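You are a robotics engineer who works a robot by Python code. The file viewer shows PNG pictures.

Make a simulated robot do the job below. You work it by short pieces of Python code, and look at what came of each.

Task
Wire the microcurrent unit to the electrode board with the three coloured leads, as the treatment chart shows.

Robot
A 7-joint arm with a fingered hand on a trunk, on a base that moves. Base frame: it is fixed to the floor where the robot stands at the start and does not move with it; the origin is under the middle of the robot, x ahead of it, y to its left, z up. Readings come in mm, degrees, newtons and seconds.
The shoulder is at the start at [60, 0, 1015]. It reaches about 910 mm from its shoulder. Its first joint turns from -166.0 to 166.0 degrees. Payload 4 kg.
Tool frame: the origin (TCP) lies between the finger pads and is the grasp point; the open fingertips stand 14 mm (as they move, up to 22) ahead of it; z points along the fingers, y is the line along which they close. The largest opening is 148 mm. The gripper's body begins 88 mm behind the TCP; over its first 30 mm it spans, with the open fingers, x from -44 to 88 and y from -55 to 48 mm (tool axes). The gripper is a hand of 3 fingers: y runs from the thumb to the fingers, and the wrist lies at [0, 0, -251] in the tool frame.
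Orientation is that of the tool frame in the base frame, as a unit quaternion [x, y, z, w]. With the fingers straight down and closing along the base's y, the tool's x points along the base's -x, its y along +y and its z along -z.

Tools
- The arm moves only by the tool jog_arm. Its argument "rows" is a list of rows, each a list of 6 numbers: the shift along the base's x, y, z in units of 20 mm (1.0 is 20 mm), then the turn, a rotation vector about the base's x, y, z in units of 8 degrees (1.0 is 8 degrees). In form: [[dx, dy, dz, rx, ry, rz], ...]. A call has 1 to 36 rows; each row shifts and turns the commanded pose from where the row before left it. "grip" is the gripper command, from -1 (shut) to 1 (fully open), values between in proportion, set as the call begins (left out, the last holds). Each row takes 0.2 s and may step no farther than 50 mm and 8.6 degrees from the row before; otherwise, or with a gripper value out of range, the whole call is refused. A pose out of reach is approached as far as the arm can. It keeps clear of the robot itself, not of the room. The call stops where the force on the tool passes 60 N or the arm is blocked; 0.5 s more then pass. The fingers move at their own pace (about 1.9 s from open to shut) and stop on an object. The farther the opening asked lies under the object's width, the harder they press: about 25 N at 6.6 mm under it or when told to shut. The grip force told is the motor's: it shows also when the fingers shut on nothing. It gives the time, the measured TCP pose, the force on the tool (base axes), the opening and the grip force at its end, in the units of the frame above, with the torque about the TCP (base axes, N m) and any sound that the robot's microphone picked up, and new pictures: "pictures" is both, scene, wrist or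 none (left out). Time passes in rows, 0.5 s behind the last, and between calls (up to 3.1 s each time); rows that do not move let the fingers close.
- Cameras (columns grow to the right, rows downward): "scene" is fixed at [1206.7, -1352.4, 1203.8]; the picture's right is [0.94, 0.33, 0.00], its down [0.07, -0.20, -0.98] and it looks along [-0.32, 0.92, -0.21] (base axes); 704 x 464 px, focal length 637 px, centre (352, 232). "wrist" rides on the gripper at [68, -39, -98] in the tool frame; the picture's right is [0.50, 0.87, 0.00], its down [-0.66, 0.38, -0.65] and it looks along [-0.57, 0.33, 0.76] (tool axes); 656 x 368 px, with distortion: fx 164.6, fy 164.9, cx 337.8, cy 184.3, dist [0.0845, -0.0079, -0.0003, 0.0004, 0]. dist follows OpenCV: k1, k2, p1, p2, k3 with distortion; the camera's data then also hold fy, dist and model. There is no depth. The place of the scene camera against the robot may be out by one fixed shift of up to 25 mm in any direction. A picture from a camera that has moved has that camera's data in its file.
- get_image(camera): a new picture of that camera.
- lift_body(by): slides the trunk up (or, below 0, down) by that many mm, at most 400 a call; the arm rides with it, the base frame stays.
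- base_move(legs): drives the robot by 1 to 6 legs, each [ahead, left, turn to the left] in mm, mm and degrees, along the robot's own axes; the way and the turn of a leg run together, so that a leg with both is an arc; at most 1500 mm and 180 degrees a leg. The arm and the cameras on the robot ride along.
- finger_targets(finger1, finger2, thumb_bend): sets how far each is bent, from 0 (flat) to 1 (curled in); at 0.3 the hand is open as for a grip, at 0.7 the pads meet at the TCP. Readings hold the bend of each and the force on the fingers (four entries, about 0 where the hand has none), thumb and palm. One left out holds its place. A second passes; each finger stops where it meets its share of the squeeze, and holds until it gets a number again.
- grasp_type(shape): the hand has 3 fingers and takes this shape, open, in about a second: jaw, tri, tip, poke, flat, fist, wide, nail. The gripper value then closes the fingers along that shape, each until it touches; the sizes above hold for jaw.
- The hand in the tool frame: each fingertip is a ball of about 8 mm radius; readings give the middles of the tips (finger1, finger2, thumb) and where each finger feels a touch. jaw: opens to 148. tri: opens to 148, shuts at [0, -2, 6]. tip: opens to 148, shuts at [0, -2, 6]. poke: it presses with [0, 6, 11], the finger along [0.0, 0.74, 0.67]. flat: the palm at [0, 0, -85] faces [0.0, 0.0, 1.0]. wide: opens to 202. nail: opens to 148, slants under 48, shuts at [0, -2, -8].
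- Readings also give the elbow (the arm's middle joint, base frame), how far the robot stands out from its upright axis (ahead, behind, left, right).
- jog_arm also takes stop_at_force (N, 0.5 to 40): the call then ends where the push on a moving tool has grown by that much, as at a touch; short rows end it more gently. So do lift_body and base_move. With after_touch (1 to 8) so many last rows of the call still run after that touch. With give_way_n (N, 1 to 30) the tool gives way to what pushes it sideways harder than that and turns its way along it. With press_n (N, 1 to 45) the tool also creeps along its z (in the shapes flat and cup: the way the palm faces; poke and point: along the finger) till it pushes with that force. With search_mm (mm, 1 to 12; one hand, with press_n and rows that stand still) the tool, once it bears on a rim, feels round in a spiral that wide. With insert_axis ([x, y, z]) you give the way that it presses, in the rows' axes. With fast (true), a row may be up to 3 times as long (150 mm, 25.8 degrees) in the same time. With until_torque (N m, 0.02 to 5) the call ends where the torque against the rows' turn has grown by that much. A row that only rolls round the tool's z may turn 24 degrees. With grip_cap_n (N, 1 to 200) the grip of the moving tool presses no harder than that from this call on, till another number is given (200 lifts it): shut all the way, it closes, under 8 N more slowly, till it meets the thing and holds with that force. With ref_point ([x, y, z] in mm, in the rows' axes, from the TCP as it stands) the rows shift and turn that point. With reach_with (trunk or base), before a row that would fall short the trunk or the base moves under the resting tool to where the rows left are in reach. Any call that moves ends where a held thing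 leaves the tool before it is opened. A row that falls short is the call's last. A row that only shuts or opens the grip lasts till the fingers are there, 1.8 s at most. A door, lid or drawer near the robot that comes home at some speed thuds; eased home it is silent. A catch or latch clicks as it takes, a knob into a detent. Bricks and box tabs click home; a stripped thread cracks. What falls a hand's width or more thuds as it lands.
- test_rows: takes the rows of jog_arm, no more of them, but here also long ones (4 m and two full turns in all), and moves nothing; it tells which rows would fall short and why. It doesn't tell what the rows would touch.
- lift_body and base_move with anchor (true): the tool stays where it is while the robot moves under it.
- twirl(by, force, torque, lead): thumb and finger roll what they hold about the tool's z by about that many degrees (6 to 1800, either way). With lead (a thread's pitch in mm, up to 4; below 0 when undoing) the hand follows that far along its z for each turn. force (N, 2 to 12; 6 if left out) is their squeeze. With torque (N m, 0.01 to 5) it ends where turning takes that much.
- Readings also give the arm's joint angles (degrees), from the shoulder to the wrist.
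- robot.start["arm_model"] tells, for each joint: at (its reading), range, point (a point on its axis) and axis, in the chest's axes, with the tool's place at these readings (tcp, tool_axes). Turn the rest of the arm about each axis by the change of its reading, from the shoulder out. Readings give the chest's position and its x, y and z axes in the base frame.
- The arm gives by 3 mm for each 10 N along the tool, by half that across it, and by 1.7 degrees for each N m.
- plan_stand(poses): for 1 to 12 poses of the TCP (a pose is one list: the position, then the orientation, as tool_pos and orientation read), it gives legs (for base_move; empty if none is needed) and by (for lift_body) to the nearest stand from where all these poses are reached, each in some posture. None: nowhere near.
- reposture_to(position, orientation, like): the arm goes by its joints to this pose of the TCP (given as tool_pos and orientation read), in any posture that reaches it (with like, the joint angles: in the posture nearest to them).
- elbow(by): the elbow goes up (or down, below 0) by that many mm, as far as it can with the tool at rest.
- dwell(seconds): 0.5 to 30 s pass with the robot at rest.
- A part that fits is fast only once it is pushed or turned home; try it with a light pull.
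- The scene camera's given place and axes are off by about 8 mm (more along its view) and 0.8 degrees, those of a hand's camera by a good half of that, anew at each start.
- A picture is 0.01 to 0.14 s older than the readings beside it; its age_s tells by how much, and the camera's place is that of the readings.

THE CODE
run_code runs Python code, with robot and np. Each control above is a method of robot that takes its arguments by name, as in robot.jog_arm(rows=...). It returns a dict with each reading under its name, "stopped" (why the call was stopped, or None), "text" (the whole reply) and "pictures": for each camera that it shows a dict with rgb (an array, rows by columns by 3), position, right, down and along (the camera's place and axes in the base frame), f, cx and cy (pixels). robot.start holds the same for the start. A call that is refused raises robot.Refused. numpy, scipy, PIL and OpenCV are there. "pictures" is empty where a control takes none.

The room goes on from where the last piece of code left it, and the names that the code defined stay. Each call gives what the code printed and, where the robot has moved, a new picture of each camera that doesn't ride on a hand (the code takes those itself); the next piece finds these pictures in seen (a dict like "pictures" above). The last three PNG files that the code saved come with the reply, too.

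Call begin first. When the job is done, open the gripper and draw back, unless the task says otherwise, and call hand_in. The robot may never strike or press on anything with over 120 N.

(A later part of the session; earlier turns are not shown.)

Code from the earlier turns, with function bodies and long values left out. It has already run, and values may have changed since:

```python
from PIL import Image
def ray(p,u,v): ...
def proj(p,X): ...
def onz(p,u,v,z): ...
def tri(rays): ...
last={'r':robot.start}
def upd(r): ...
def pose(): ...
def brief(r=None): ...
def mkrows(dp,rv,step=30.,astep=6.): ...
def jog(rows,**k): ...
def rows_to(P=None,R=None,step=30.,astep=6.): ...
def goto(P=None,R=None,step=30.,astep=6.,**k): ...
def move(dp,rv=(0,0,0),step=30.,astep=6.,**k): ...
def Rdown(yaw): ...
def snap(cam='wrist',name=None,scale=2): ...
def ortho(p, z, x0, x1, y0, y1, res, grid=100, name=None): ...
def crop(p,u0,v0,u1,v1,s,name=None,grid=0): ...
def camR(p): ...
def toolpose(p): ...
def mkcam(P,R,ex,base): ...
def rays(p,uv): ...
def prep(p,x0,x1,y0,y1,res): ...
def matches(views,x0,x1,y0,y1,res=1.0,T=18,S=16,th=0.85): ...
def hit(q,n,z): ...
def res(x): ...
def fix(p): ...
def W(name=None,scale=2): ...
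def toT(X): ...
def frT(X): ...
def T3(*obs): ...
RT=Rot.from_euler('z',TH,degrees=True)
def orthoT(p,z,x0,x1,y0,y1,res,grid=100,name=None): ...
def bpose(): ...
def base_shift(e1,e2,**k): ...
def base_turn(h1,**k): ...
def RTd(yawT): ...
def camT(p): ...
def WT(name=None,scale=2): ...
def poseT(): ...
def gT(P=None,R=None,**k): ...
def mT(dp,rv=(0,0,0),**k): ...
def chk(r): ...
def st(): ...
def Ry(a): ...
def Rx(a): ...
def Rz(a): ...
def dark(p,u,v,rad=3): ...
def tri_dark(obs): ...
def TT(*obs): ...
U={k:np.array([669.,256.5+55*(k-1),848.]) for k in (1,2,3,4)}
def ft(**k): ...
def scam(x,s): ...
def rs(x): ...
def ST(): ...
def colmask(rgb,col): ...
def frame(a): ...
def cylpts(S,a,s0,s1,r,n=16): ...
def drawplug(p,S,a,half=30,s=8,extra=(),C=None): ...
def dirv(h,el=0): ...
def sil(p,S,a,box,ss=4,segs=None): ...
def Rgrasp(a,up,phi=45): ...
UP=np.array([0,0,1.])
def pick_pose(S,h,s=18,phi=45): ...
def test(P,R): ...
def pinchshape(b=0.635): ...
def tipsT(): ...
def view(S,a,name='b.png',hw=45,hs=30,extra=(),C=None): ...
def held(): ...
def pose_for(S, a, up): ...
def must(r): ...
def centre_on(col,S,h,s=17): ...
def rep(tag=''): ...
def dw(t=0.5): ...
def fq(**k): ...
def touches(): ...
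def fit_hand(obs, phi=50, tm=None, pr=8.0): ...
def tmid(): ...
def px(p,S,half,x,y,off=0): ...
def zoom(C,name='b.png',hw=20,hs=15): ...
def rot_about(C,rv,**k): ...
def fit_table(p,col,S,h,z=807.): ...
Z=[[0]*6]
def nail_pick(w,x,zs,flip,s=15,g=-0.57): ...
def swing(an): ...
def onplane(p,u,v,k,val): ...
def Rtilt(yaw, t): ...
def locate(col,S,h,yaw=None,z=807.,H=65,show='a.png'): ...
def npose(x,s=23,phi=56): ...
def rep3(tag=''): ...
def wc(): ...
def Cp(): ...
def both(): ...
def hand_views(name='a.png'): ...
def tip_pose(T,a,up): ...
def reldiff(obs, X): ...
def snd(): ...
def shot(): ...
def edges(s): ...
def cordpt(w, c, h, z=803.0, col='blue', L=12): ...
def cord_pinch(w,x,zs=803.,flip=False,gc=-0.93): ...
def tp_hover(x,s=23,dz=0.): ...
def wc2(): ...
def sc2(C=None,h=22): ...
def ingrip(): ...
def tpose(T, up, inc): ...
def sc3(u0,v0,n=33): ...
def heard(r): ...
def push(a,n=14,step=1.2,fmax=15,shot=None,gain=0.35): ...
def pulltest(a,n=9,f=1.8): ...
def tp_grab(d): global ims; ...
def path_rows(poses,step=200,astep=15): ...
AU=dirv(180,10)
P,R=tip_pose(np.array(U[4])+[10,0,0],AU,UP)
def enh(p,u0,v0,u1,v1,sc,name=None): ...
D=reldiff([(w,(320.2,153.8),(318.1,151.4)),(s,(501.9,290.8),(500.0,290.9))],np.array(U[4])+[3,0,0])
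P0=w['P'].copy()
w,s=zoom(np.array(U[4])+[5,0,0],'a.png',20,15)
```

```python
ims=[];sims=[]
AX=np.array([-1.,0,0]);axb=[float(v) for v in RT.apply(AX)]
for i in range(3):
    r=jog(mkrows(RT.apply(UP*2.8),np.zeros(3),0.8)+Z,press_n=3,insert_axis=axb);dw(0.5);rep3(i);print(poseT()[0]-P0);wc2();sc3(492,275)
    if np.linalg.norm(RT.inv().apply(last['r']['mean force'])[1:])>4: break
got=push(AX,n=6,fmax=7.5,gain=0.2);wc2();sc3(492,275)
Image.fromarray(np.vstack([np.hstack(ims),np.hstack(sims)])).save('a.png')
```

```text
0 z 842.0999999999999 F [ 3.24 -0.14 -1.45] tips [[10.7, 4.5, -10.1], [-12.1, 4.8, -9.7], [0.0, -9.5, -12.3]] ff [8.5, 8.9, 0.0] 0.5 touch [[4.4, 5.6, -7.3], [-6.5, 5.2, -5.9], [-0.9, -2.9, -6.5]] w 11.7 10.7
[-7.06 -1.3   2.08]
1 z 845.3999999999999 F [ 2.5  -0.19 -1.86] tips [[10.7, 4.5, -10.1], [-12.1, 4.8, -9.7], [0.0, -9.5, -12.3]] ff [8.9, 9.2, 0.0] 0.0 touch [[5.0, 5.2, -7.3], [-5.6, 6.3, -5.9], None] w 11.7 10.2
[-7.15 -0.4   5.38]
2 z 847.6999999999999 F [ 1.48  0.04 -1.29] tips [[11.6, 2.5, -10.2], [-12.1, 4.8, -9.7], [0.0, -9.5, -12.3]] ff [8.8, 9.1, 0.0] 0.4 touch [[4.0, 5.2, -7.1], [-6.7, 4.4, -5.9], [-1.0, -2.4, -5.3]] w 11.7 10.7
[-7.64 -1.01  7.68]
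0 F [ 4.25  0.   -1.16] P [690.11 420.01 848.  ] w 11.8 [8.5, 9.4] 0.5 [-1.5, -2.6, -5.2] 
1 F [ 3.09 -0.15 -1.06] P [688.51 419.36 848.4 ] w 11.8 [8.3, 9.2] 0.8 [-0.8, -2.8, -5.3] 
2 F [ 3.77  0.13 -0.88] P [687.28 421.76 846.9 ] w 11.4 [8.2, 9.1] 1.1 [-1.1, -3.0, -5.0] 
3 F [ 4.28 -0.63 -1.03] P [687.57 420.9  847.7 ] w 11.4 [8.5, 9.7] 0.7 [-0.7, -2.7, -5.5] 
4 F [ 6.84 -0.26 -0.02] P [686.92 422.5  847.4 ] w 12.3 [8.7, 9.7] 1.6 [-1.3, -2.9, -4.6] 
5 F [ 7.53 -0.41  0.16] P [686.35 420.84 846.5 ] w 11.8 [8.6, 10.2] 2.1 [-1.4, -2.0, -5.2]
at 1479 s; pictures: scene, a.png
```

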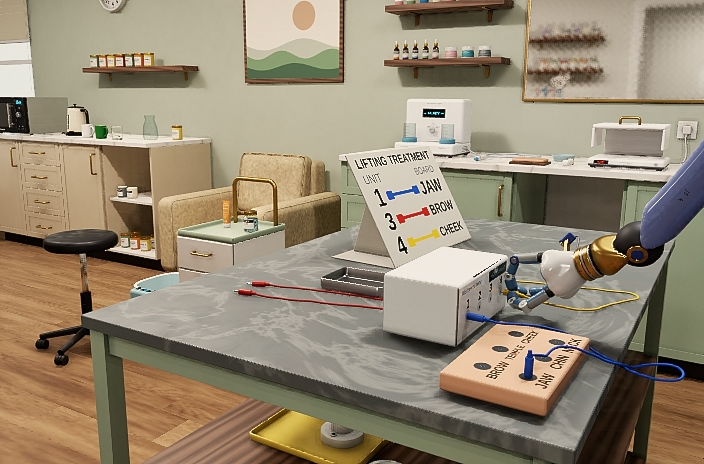

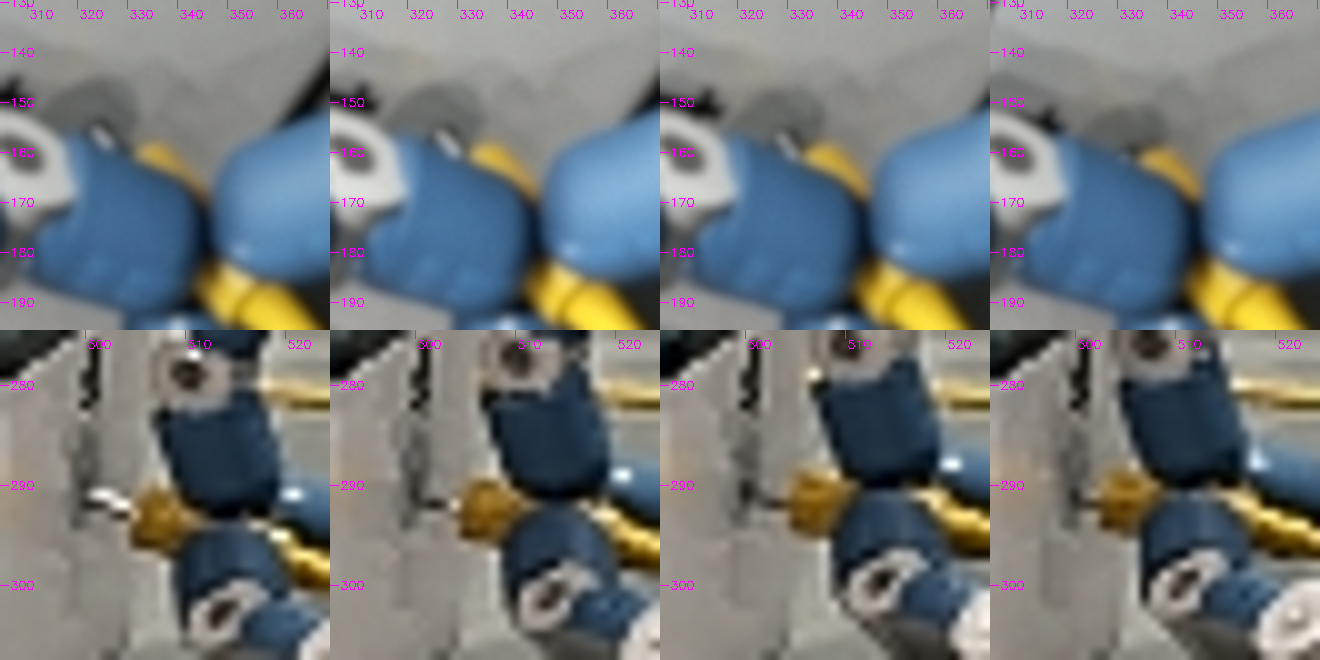

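```python
ims=[];sims=[]
got=push(AX,n=3,fmax=9.8,gain=0.2);wc2();sc3(492,275)
def relax(a,n=8,f=1.5):
    a=np.array(a,float)
    for i in range(n):
        r=mT(-a*1.5,step=1.5);dw(0.5);F=RT.inv().apply(last['r']['mean force'])
        if -F@a<f: break
    rep3('relaxed')
if not got:
    relax(AX)
    jog(Z*6,grip=-0.88);jog(mkrows(RT.apply(-AX*2),np.zeros(3),1)+Z*2,grip=-0.8);dw(0.5);rep3('open');wc2();sc3(492,275)
    must(jog(mkrows(RT.apply(-AX*5),np.zeros(3),1.5)+Z*2,grip=-0.76));dw(0.5);rep3('back');w=wc2();s=sc3(492,275);print(w['P'])
    view(np.array([674.,418.8,847.5]),AX,'b.png',36,24)
Image.fromarray(np.vstack([np.hstack(ims),np.hstack(sims)])).save('a.png')
```

```text
0 F [ 7.87 -0.47  0.54] P [684.2  420.39 847.4 ] w 12.5 [8.1, 9.5] 2.8 [0.2, -2.9, -4.7] 
1 F [ 7.76 -0.7   0.44] P [683.93 420.23 848.5 ] w 12.5 [8.0, 9.5] 2.9 [-0.5, -3.0, -4.8] 
2 F [ 7.76 -0.99  1.56] P [682.83 419.58 847.5 ] w 12.7 [8.0, 9.4] 4.0 [-1.1, -2.7, -4.7] 
relaxed z 847.6999999999999 F [ 1.28 -0.35  0.78] tips [[12.6, 3.0, -9.5], [-11.5, 4.9, -10.9], [-0.4, -9.8, -11.6]] ff [6.6, 7.6, 0.1] 3.2 touch [[6.3, 4.1, -6.6], [-6.2, 5.8, -6.1], [-1.0, -4.2, -5.4]] w 12.5 11.4
open z 847.3999999999999 F [ 0.43 -0.61  0.83] tips [[12.4, 3.7, -10.8], [-13.0, 5.6, -9.9], [-0.4, -9.8, -11.6]] ff [0.1, 0.8, 0.0] 0.1 touch [None, [-5.8, 5.9, -8.2], None] w 14.0 0.0
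back z 846.6999999999999 F [-0.17  0.24 -0.33] tips [[14.2, 9.1, -8.0], [-15.0, 8.8, -8.1], [0.0, -17.2, -7.5]] ff [0.0, 0.0, 0.0] 0.0 touch None w 16.8 0.0
[689.68 419.72 846.33]
at 1490 s; pictures: scene, b.png, a.png
```

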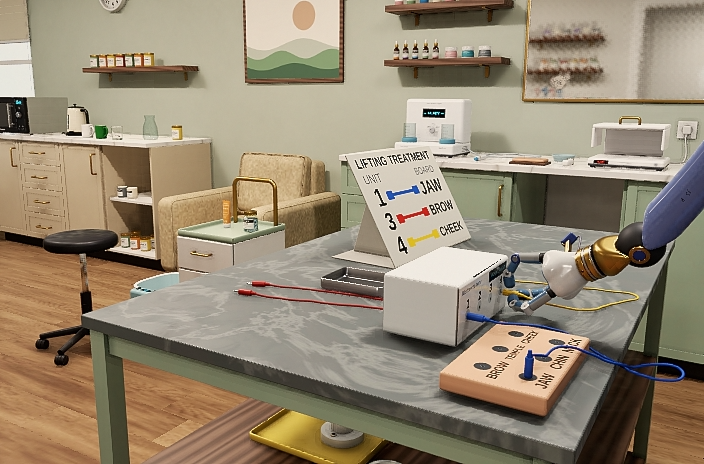

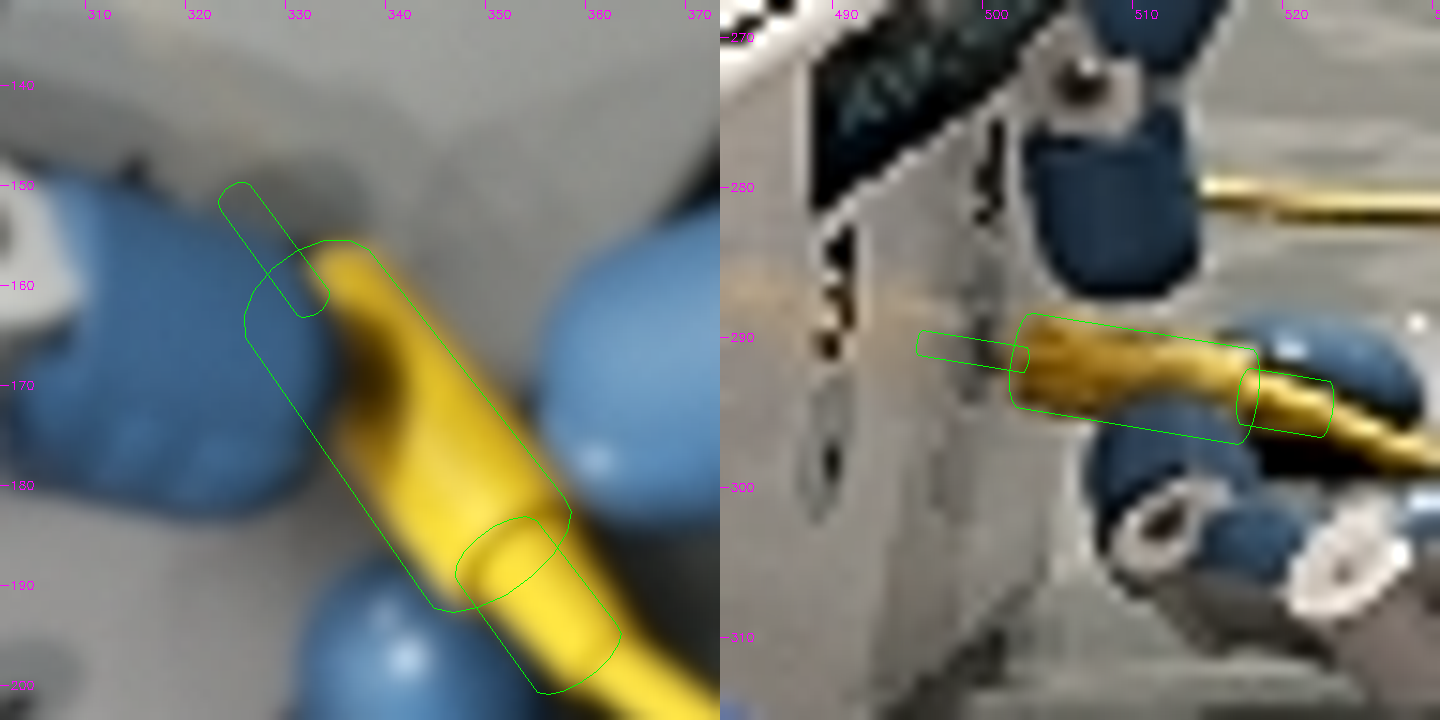

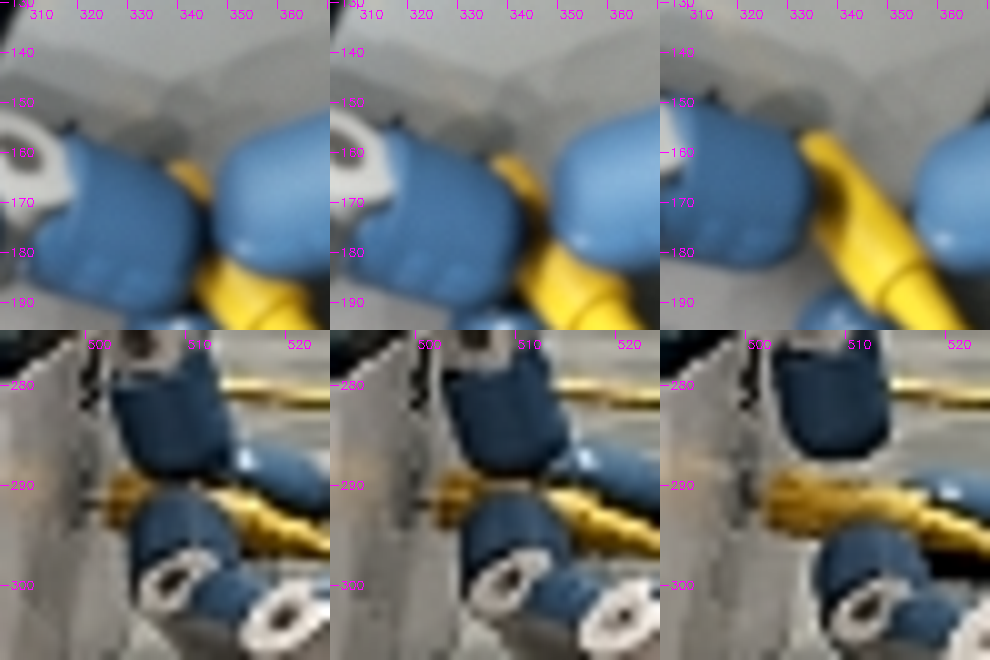

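```python
ims=[];sims=[]
must(mT([6.8,0.5,1.0],step=1.5))
jog(Z*5,grip=-0.84,grip_cap_n=5);dw(0.5);rep3('c1')
jog(Z*6,grip=-1,grip_cap_n=8);dw(0.8);rep3('c2');wc2();sc3(492,275)
jog(Z*2,grip=-1,grip_cap_n=11)
got=push(AX,fmax=12.5,shot=lambda:(wc2(),sc3(492,275)))
Image.fromarray(np.vstack([np.hstack(ims[:1]+ims[-3:]),np.hstack(sims[:1]+sims[-3:])])).save('a.png')
```

```text
c1 z 848.7999999999998 F [ 0.56 -0.67 -0.03] tips [[12.1, 7.7, -8.2], [-12.0, 6.4, -7.8], [0.2, -13.9, -8.0]] ff [0.1, 0.3, 0.0] 0.1 touch None w 10.8 0.0
c2 z 849.4999999999999 F [ 2.17 -0.25  0.11] tips [[9.2, 5.1, -7.1], [-10.9, 6.2, -6.9], [-0.7, -10.3, -8.9]] ff [8.4, 8.2, 0.1] 6.1 touch [[5.4, 4.8, -2.4], [-6.2, 5.8, -1.7], [-1.2, -4.8, -0.7]] w 5.5 7.6
0 F [ 5.31 -0.41  0.2 ] P [696.18 420.78 849.8 ] w 4.8 [12.7, 12.4] 9.4 [-1.1, -3.8, -1.3] 
1 F [ 5.35 -0.1   0.66] P [696.18 420.78 849.9 ] w 4.8 [12.9, 12.7] 9.1 [-1.4, -3.6, -1.0] 
2 F [ 7.86 -0.26  1.35] P [696.36 418.98 849.7 ] w 4.4 [15.1, 14.3] 9.1 [-1.3, -3.9, -1.7] 
3 F [ 8.46 -0.66  0.8 ] P [696.27 419.37 849.9 ] w 4.6 [15.2, 14.7] 8.9 [-1.7, -4.4, -0.6] 
4 F [10.18  0.08  0.19] P [694.79 420.08 850.7 ] w 5.6 [16.1, 14.7] 7.2 [-0.6, -2.9, -1.4] 
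5 F [11.77  0.17  0.75] P [694.4 420.  850.9] w 5.5 [15.9, 14.7] 8.0 [-1.4, -3.5, -2.3] 
6 F [ 9.21 -1.04  0.48] P [691.59 420.73 850.5 ] w 5.7 [14.7, 14.6] 6.9 [-1.5, -3.1, -2.4] SNAP
at 1505 s; pictures: scene, a.png
```

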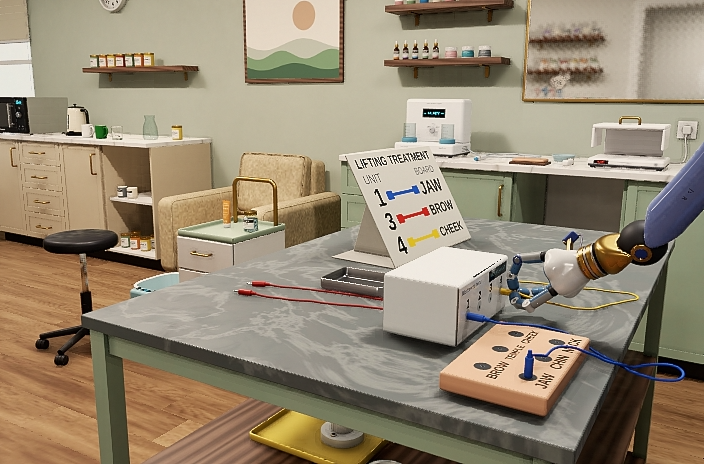

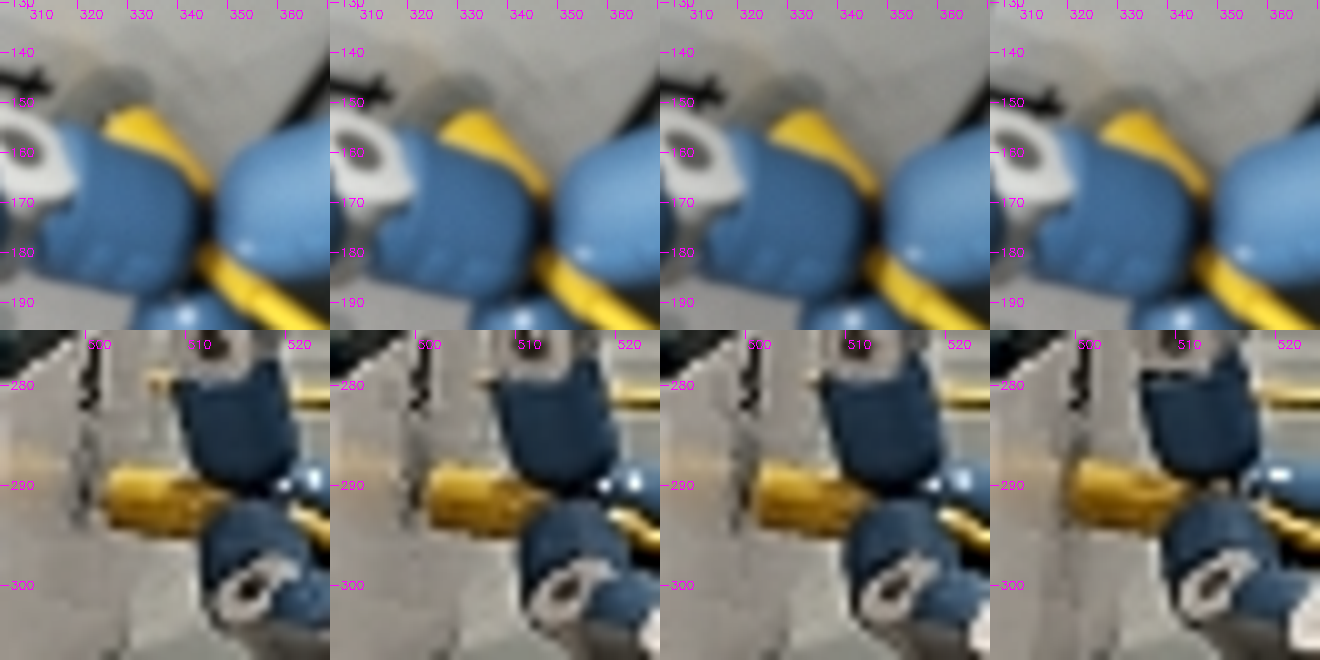

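```python
ims=[];sims=[]
push(AX,n=2,fmax=10.5);wc2();sc3(492,275)
pulltest(AX,n=8);wc2();sc3(492,275)
jog(Z*5,grip=-0.86);jog(mkrows(RT.apply(-AX*3),np.zeros(3),1)+Z*2,grip=-0.7);dw(0.5);rep3('open');wc2();sc3(492,275)
must(jog(mkrows(RT.apply([8,0,6]),np.zeros(3),1.5)+Z*2,grip=-0.55));must(mT([4,0,25],step=2,stop_at_force=3));wc2();sc3(492,275)
Image.fromarray(np.vstack([np.hstack(ims),np.hstack(sims)])).save('a.png')
w=WT('b.png');s=ST();crop(s,470,240,660,350,6,'c.png',10);
```

```text
0 F [ 9.17 -0.96  0.38] P [690.35 421.28 850.7 ] w 5.7 [14.8, 14.6] 7.0 [-0.7, -2.5, -1.9] 
1 F [9.16 0.36 0.75] P [689.83 418.41 850.6 ] w 5.6 [15.3, 14.3] 6.7 [-1.6, -4.0, -3.2] 
0 [ 5.68 -0.52  0.51] [689.93 418.43 850.7 ]
1 [2.75 0.36 1.49] [690.09 418.16 850.4 ]
2 [-0.45  0.85  1.48] [690.75 418.92 850.4 ]
3 [-1.83 -0.81  1.17] [690.47 418.75 849.8 ]
open z 848.8999999999999 F [-0.17  0.04  0.36] tips [[15.2, 9.6, -7.8], [-16.2, 9.5, -7.7], [0.8, -18.5, -7.9]] ff [0.1, 0.1, 0.0] 0.0 touch None w 21.5 0.0
at 1520 s; pictures: scene, a.png, b.png, c.png
```

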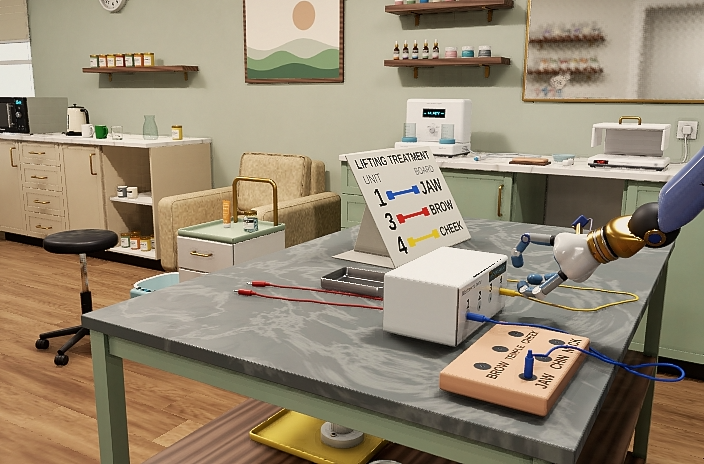

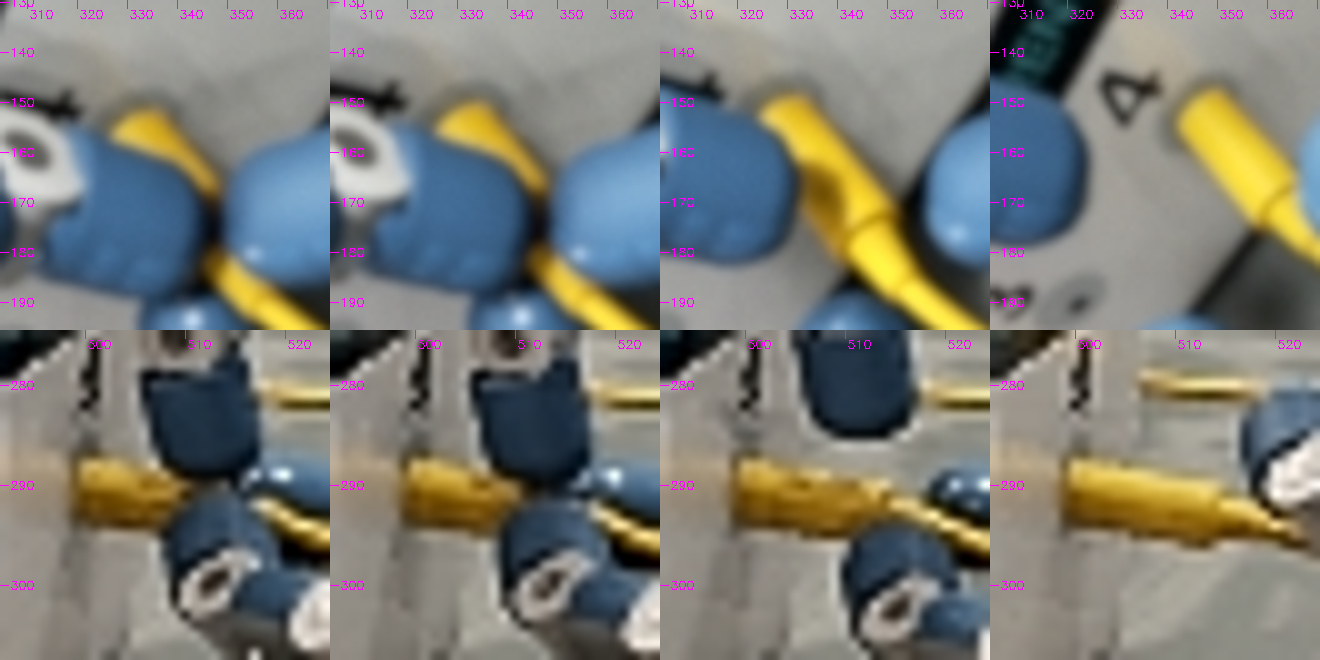

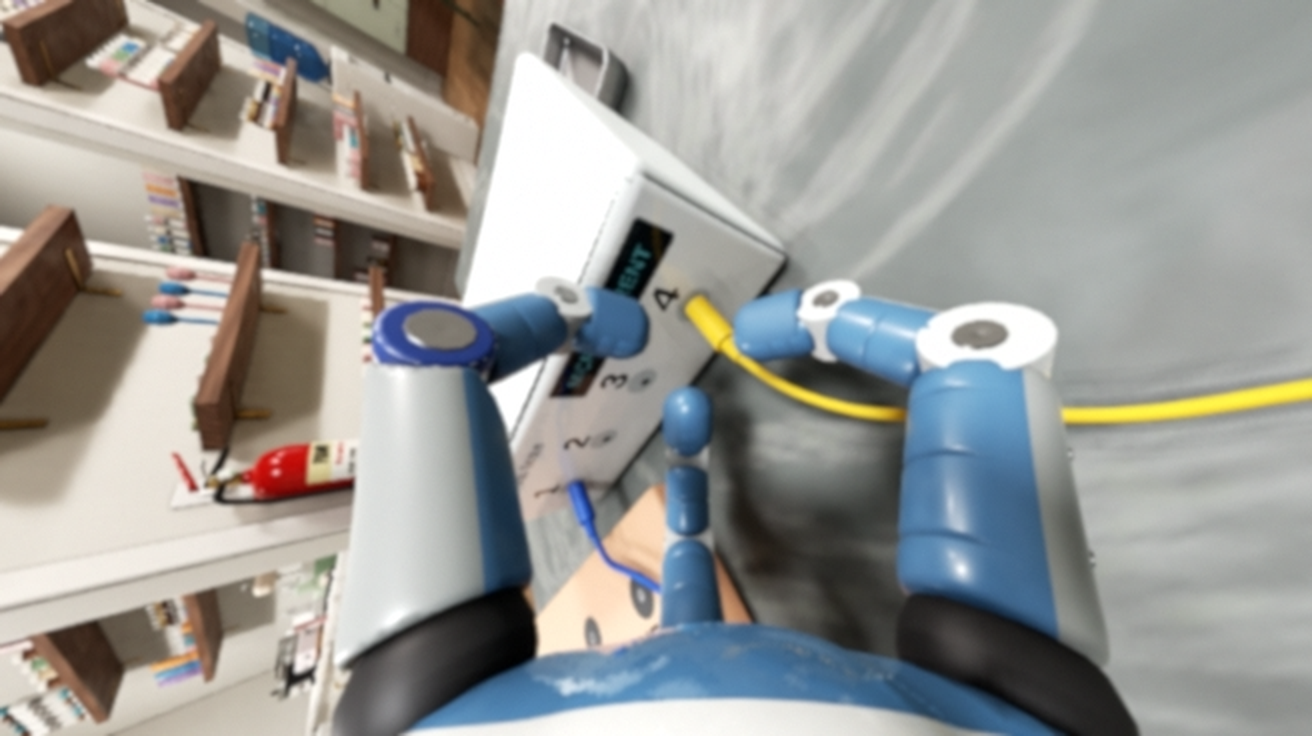

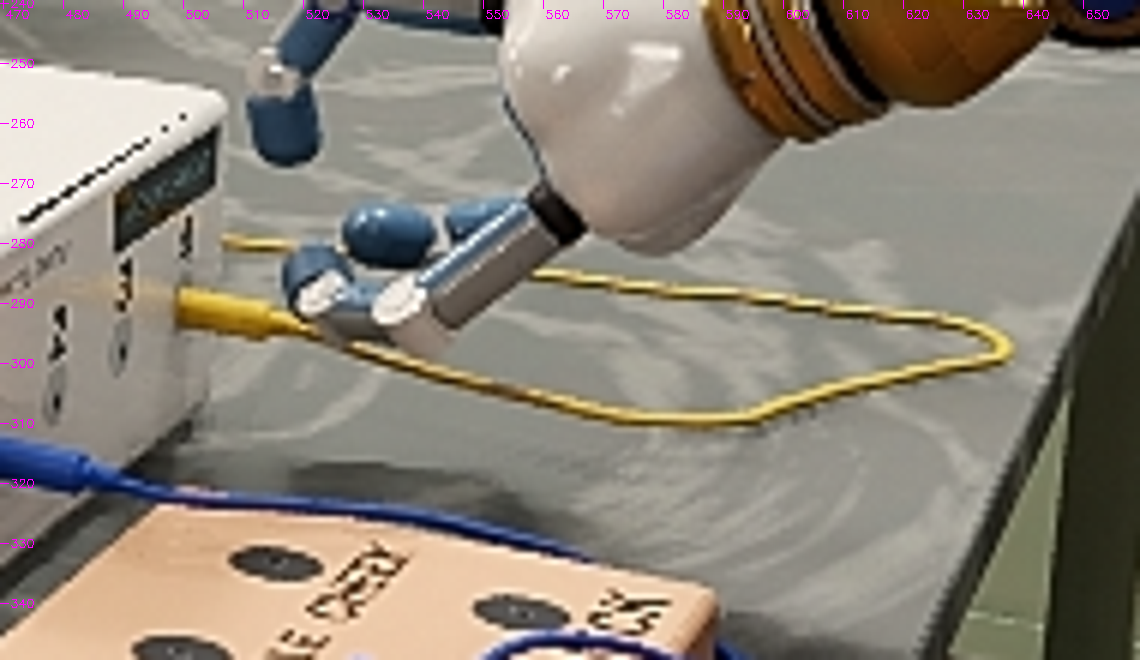

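```python
must(mT([20,0,60],step=8))
must(gT([760,480,1000],Rdown(-150),step=10,astep=5));st()
base_shift(1262,560,anchor=False)
r=upd(robot.lift_body(by=60,anchor=True))
upd(robot.grasp_type(shape='wide'))
must(gT([640,660,960],Rdown(-90),step=12,astep=6));dw();st()
w=WT('b.png');ortho(w,805,400,920,420,860,0.5,20,'a.png');
```

```text
P [ 756.39  478.05 1000.2 ] z [-0.    0.01 -1.  ] F [-0.04 -0.31  0.1 ] w 32.7 gf 0.1 J [36.5, 45.2, 9.8, 32.6, -7.3, 102.3, 29.5]
base (array([1263.1 ,  562.04]), np.float64(180.55634877521018)) None [613.0, 316.0, 318.0, 386.0]
P [637.04 659.1  959.5 ] z [-0. -0. -1.] F [-0.01  0.19  0.11] w 200.7 gf 0.1 J [21.4, 42.4, 21.8, 57.5, -14.5, 82.4, -2.4]
at 1538 s; pictures: scene, b.png, a.png
```

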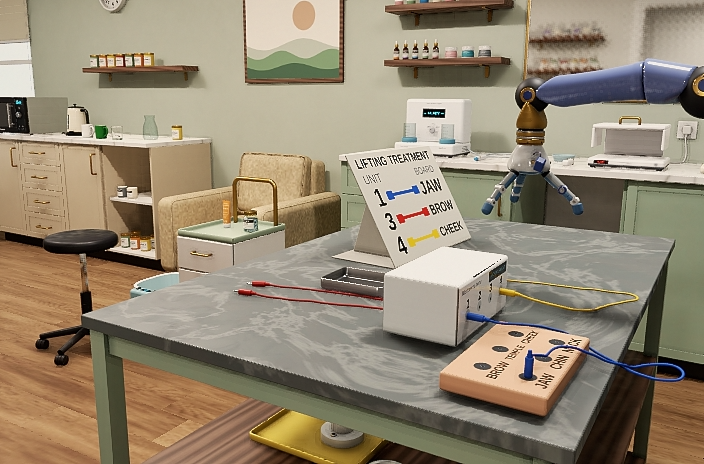

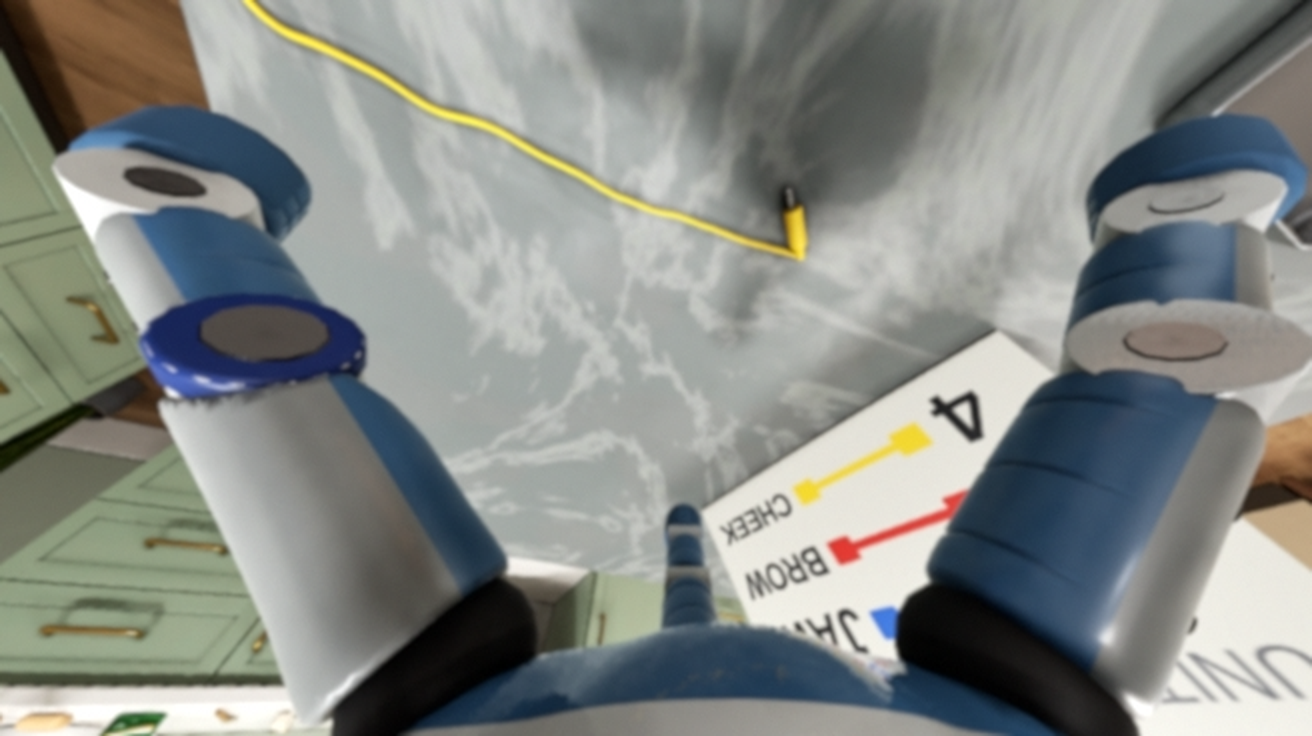

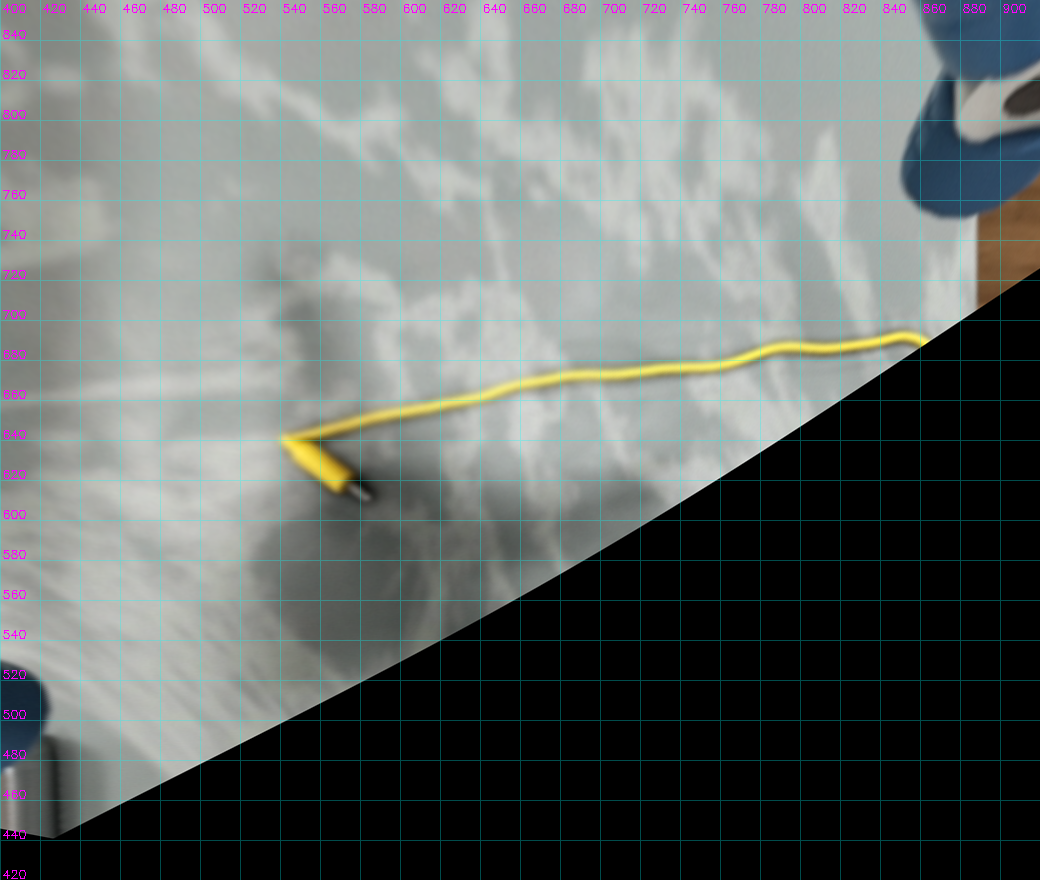

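```python
base_shift(1255,600)
x=locate('yellow',(572,618),-36,yaw=-36);st()
w=WT()
upd(robot.grasp_type(shape='nail'));jog(Z*10,grip=-0.57,grip_cap_n=5)
nail_pick(w,x,803.,False,s=14)
w1=WT();must(mT([0,0,30],step=5));jog(Z*3,grip=-1,grip_cap_n=10);rep3('lift')
w=WT('c.png');s=ST()
Image.fromarray(np.hstack([crop(w1,290,110,410,230,6,None,10),crop(w,290,110,410,230,6,None,10)])).save('b.png')
```

```text
base (array([1255.36,  600.37]), np.float64(180.56196467862867)) None [693.0, 315.0, 328.0, 312.0]
plug [573.   617.55 -38.88]
P [559.29 626.62 869.9 ] z [ 0. -0. -1.] F [ 0.3  -0.04  0.07] w 200.7 gf 0.0 J [11.7, 61.9, 27.9, 37.4, -24.5, 84.4, -48.3]
hover P [559.55 619.62 818.4 ] F [ 0.04 -0.05  0.2 ] tips [[20.1, 12.1, -7.7], [-19.4, 11.7, -7.7]] tipz [826.14 826.1 ] ff [0.0, 0.1, 0.0] []
   ! stopped in row 13: the force on the tool changed by as much as was asked; the commanded pose now lies on the row's line, as far along as the tool got
touch P [558.86 621.42 801.7 ] F [1.15 0.35 1.  ] tips [[20.1, 12.1, -7.7], [-19.4, 11.7, -7.7]] tipz [809.43 809.35] ff [0.1, 0.0, 0.0] []
press P [558.94 621.54 801.9 ] F [0.09 0.01 2.33] tips [[20.1, 12.1, -7.7], [-19.4, 11.7, -7.7]] tipz [809.63 809.55] ff [0.0, 0.1, 0.0] []
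shut P [558.9  621.73 799.9 ] F [0.09 0.62 2.99] tips [[7.9, 5.9, -9.9], [-10.8, 8.2, -8.4]] tipz [809.81 808.27] ff [2.6, 4.8, 0.0] ['touch: [[7.6, 0.1, -6.6], [-9.5, 3.2, -6.6], [1.3, -11.3, -6.0]]']
[[7.9, 5.9, -9.9], [-10.8, 8.2, -8.4], [0.2, -16.6, -7.1]] 13.6
lift z 829.2999999999998 F [ 0.03  0.29 -0.3 ] tips [[7.7, 6.5, -10.1], [-10.1, 7.8, -9.3], [0.2, -16.6, -7.1]] ff [5.8, 7.2, 0.0] 9.1 touch [[5.3, 0.0, -3.4], [-6.5, 1.4, -5.8], [0.7, -10.8, -7.2]] w 11.9 10.3
at 1560 s; pictures: scene, a.png, c.png, b.png
```

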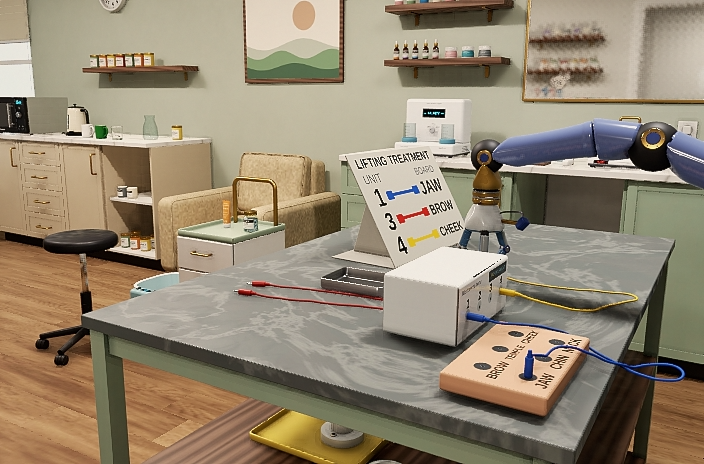

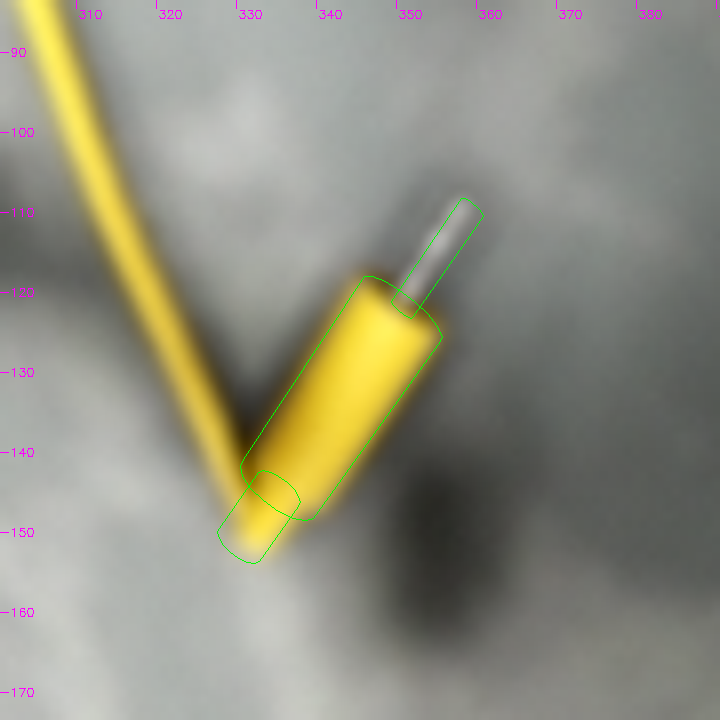

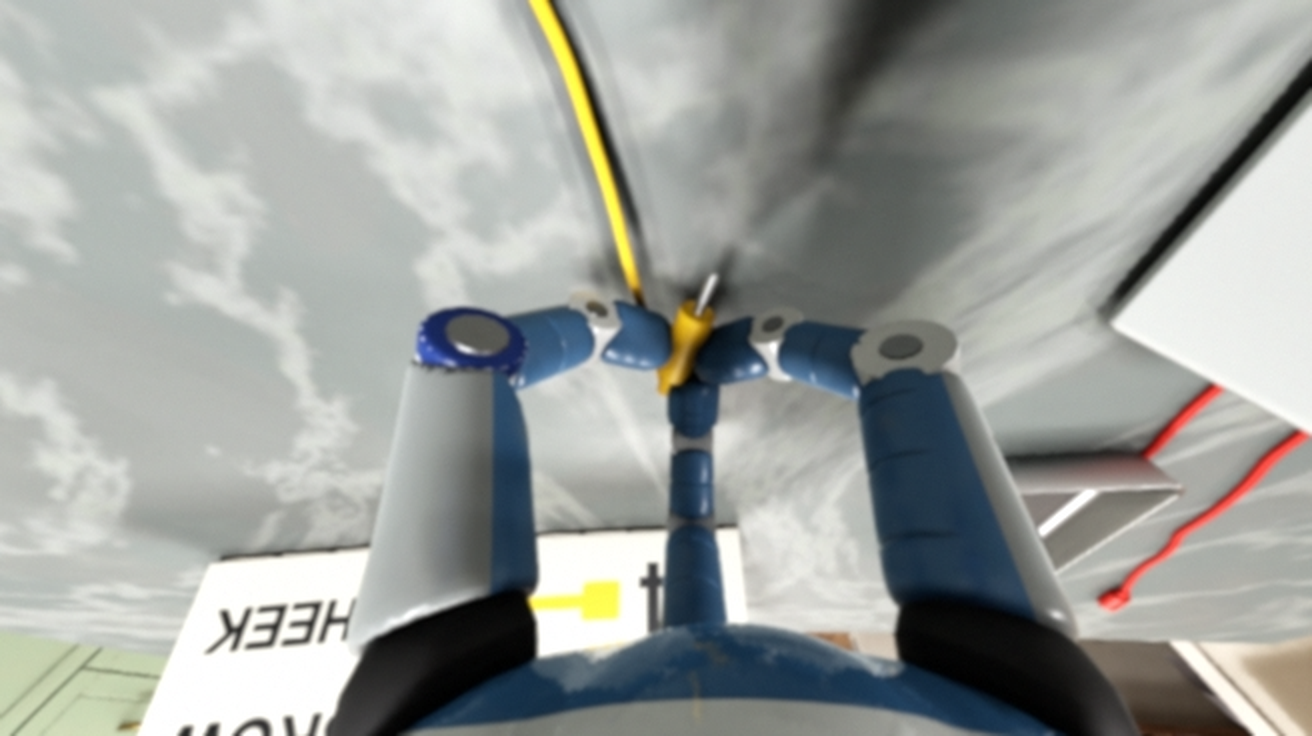

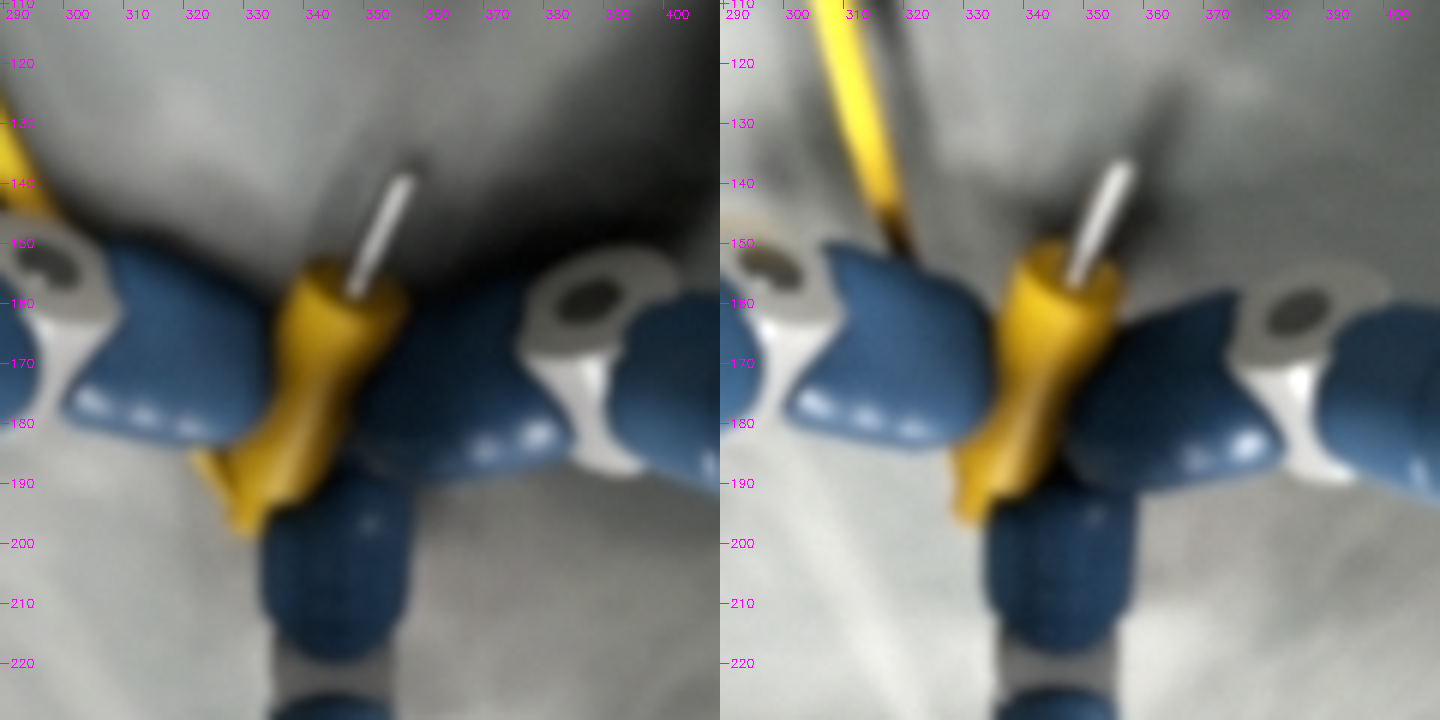

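```python
must(gT([585,625,900],Rdown(-45),step=8,astep=4))
must(gT([585,590,900],Rdown(-140),step=8,astep=5))
must(gT([570,565,820],Rdown(-140),step=8,astep=5));dw();w=WT('b.png');st()
mT([0,0,-25],step=1.5,stop_at_force=2);rep3('down')
must(jog(Z*6,grip=-0.55));must(mT([0,0,25],step=4));must(mT([15,15,45],step=10))
upd(robot.grasp_type(shape='wide'))
must(gT([580,580,875],Rdown(-200),step=10,astep=6));dw();w=WT('c.png');st()
ortho(w,805,480,720,470,680,0.3,10,'a.png');
```

```text
P [570.92 566.63 819.9 ] z [-0.01 -0.   -1.  ] F [-0.21 -0.18 -0.07] w 12.2 gf 9.4 J [1.6, 58.5, 9.5, 50.0, -8.3, 71.8, 56.5]
   > touch: [[5.4, -1.4, -4.0], [-8.0, 0.9, -5.4], [1.2, -10.7, -7.3]]
   ! stopped in row 16: the force on the tool changed by as much as was asked; the commanded pose now lies on the row's line, as far along as the tool got
down z 799.8999999999999 F [0.84 0.38 1.2 ] tips [[6.8, 5.2, -10.2], [-9.4, 6.4, -8.7], [-0.5, -17.2, -7.9]] ff [7.6, 7.4, 0.0] 12.6 touch [[4.7, -0.9, -4.5], [-7.6, -0.2, -5.5], [0.9, -12.2, -7.0]] w 12.3 9.7
P [578.56 580.21 874.5 ] z [ 0.  0. -1.] F [ 0.18  0.05 -0.05] w 201.2 gf 0.0 J [-2.4, 53.7, -2.9, 49.1, 2.3, 77.4, 110.8]
at 1584 s; pictures: scene, b.png, c.png, a.png
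```

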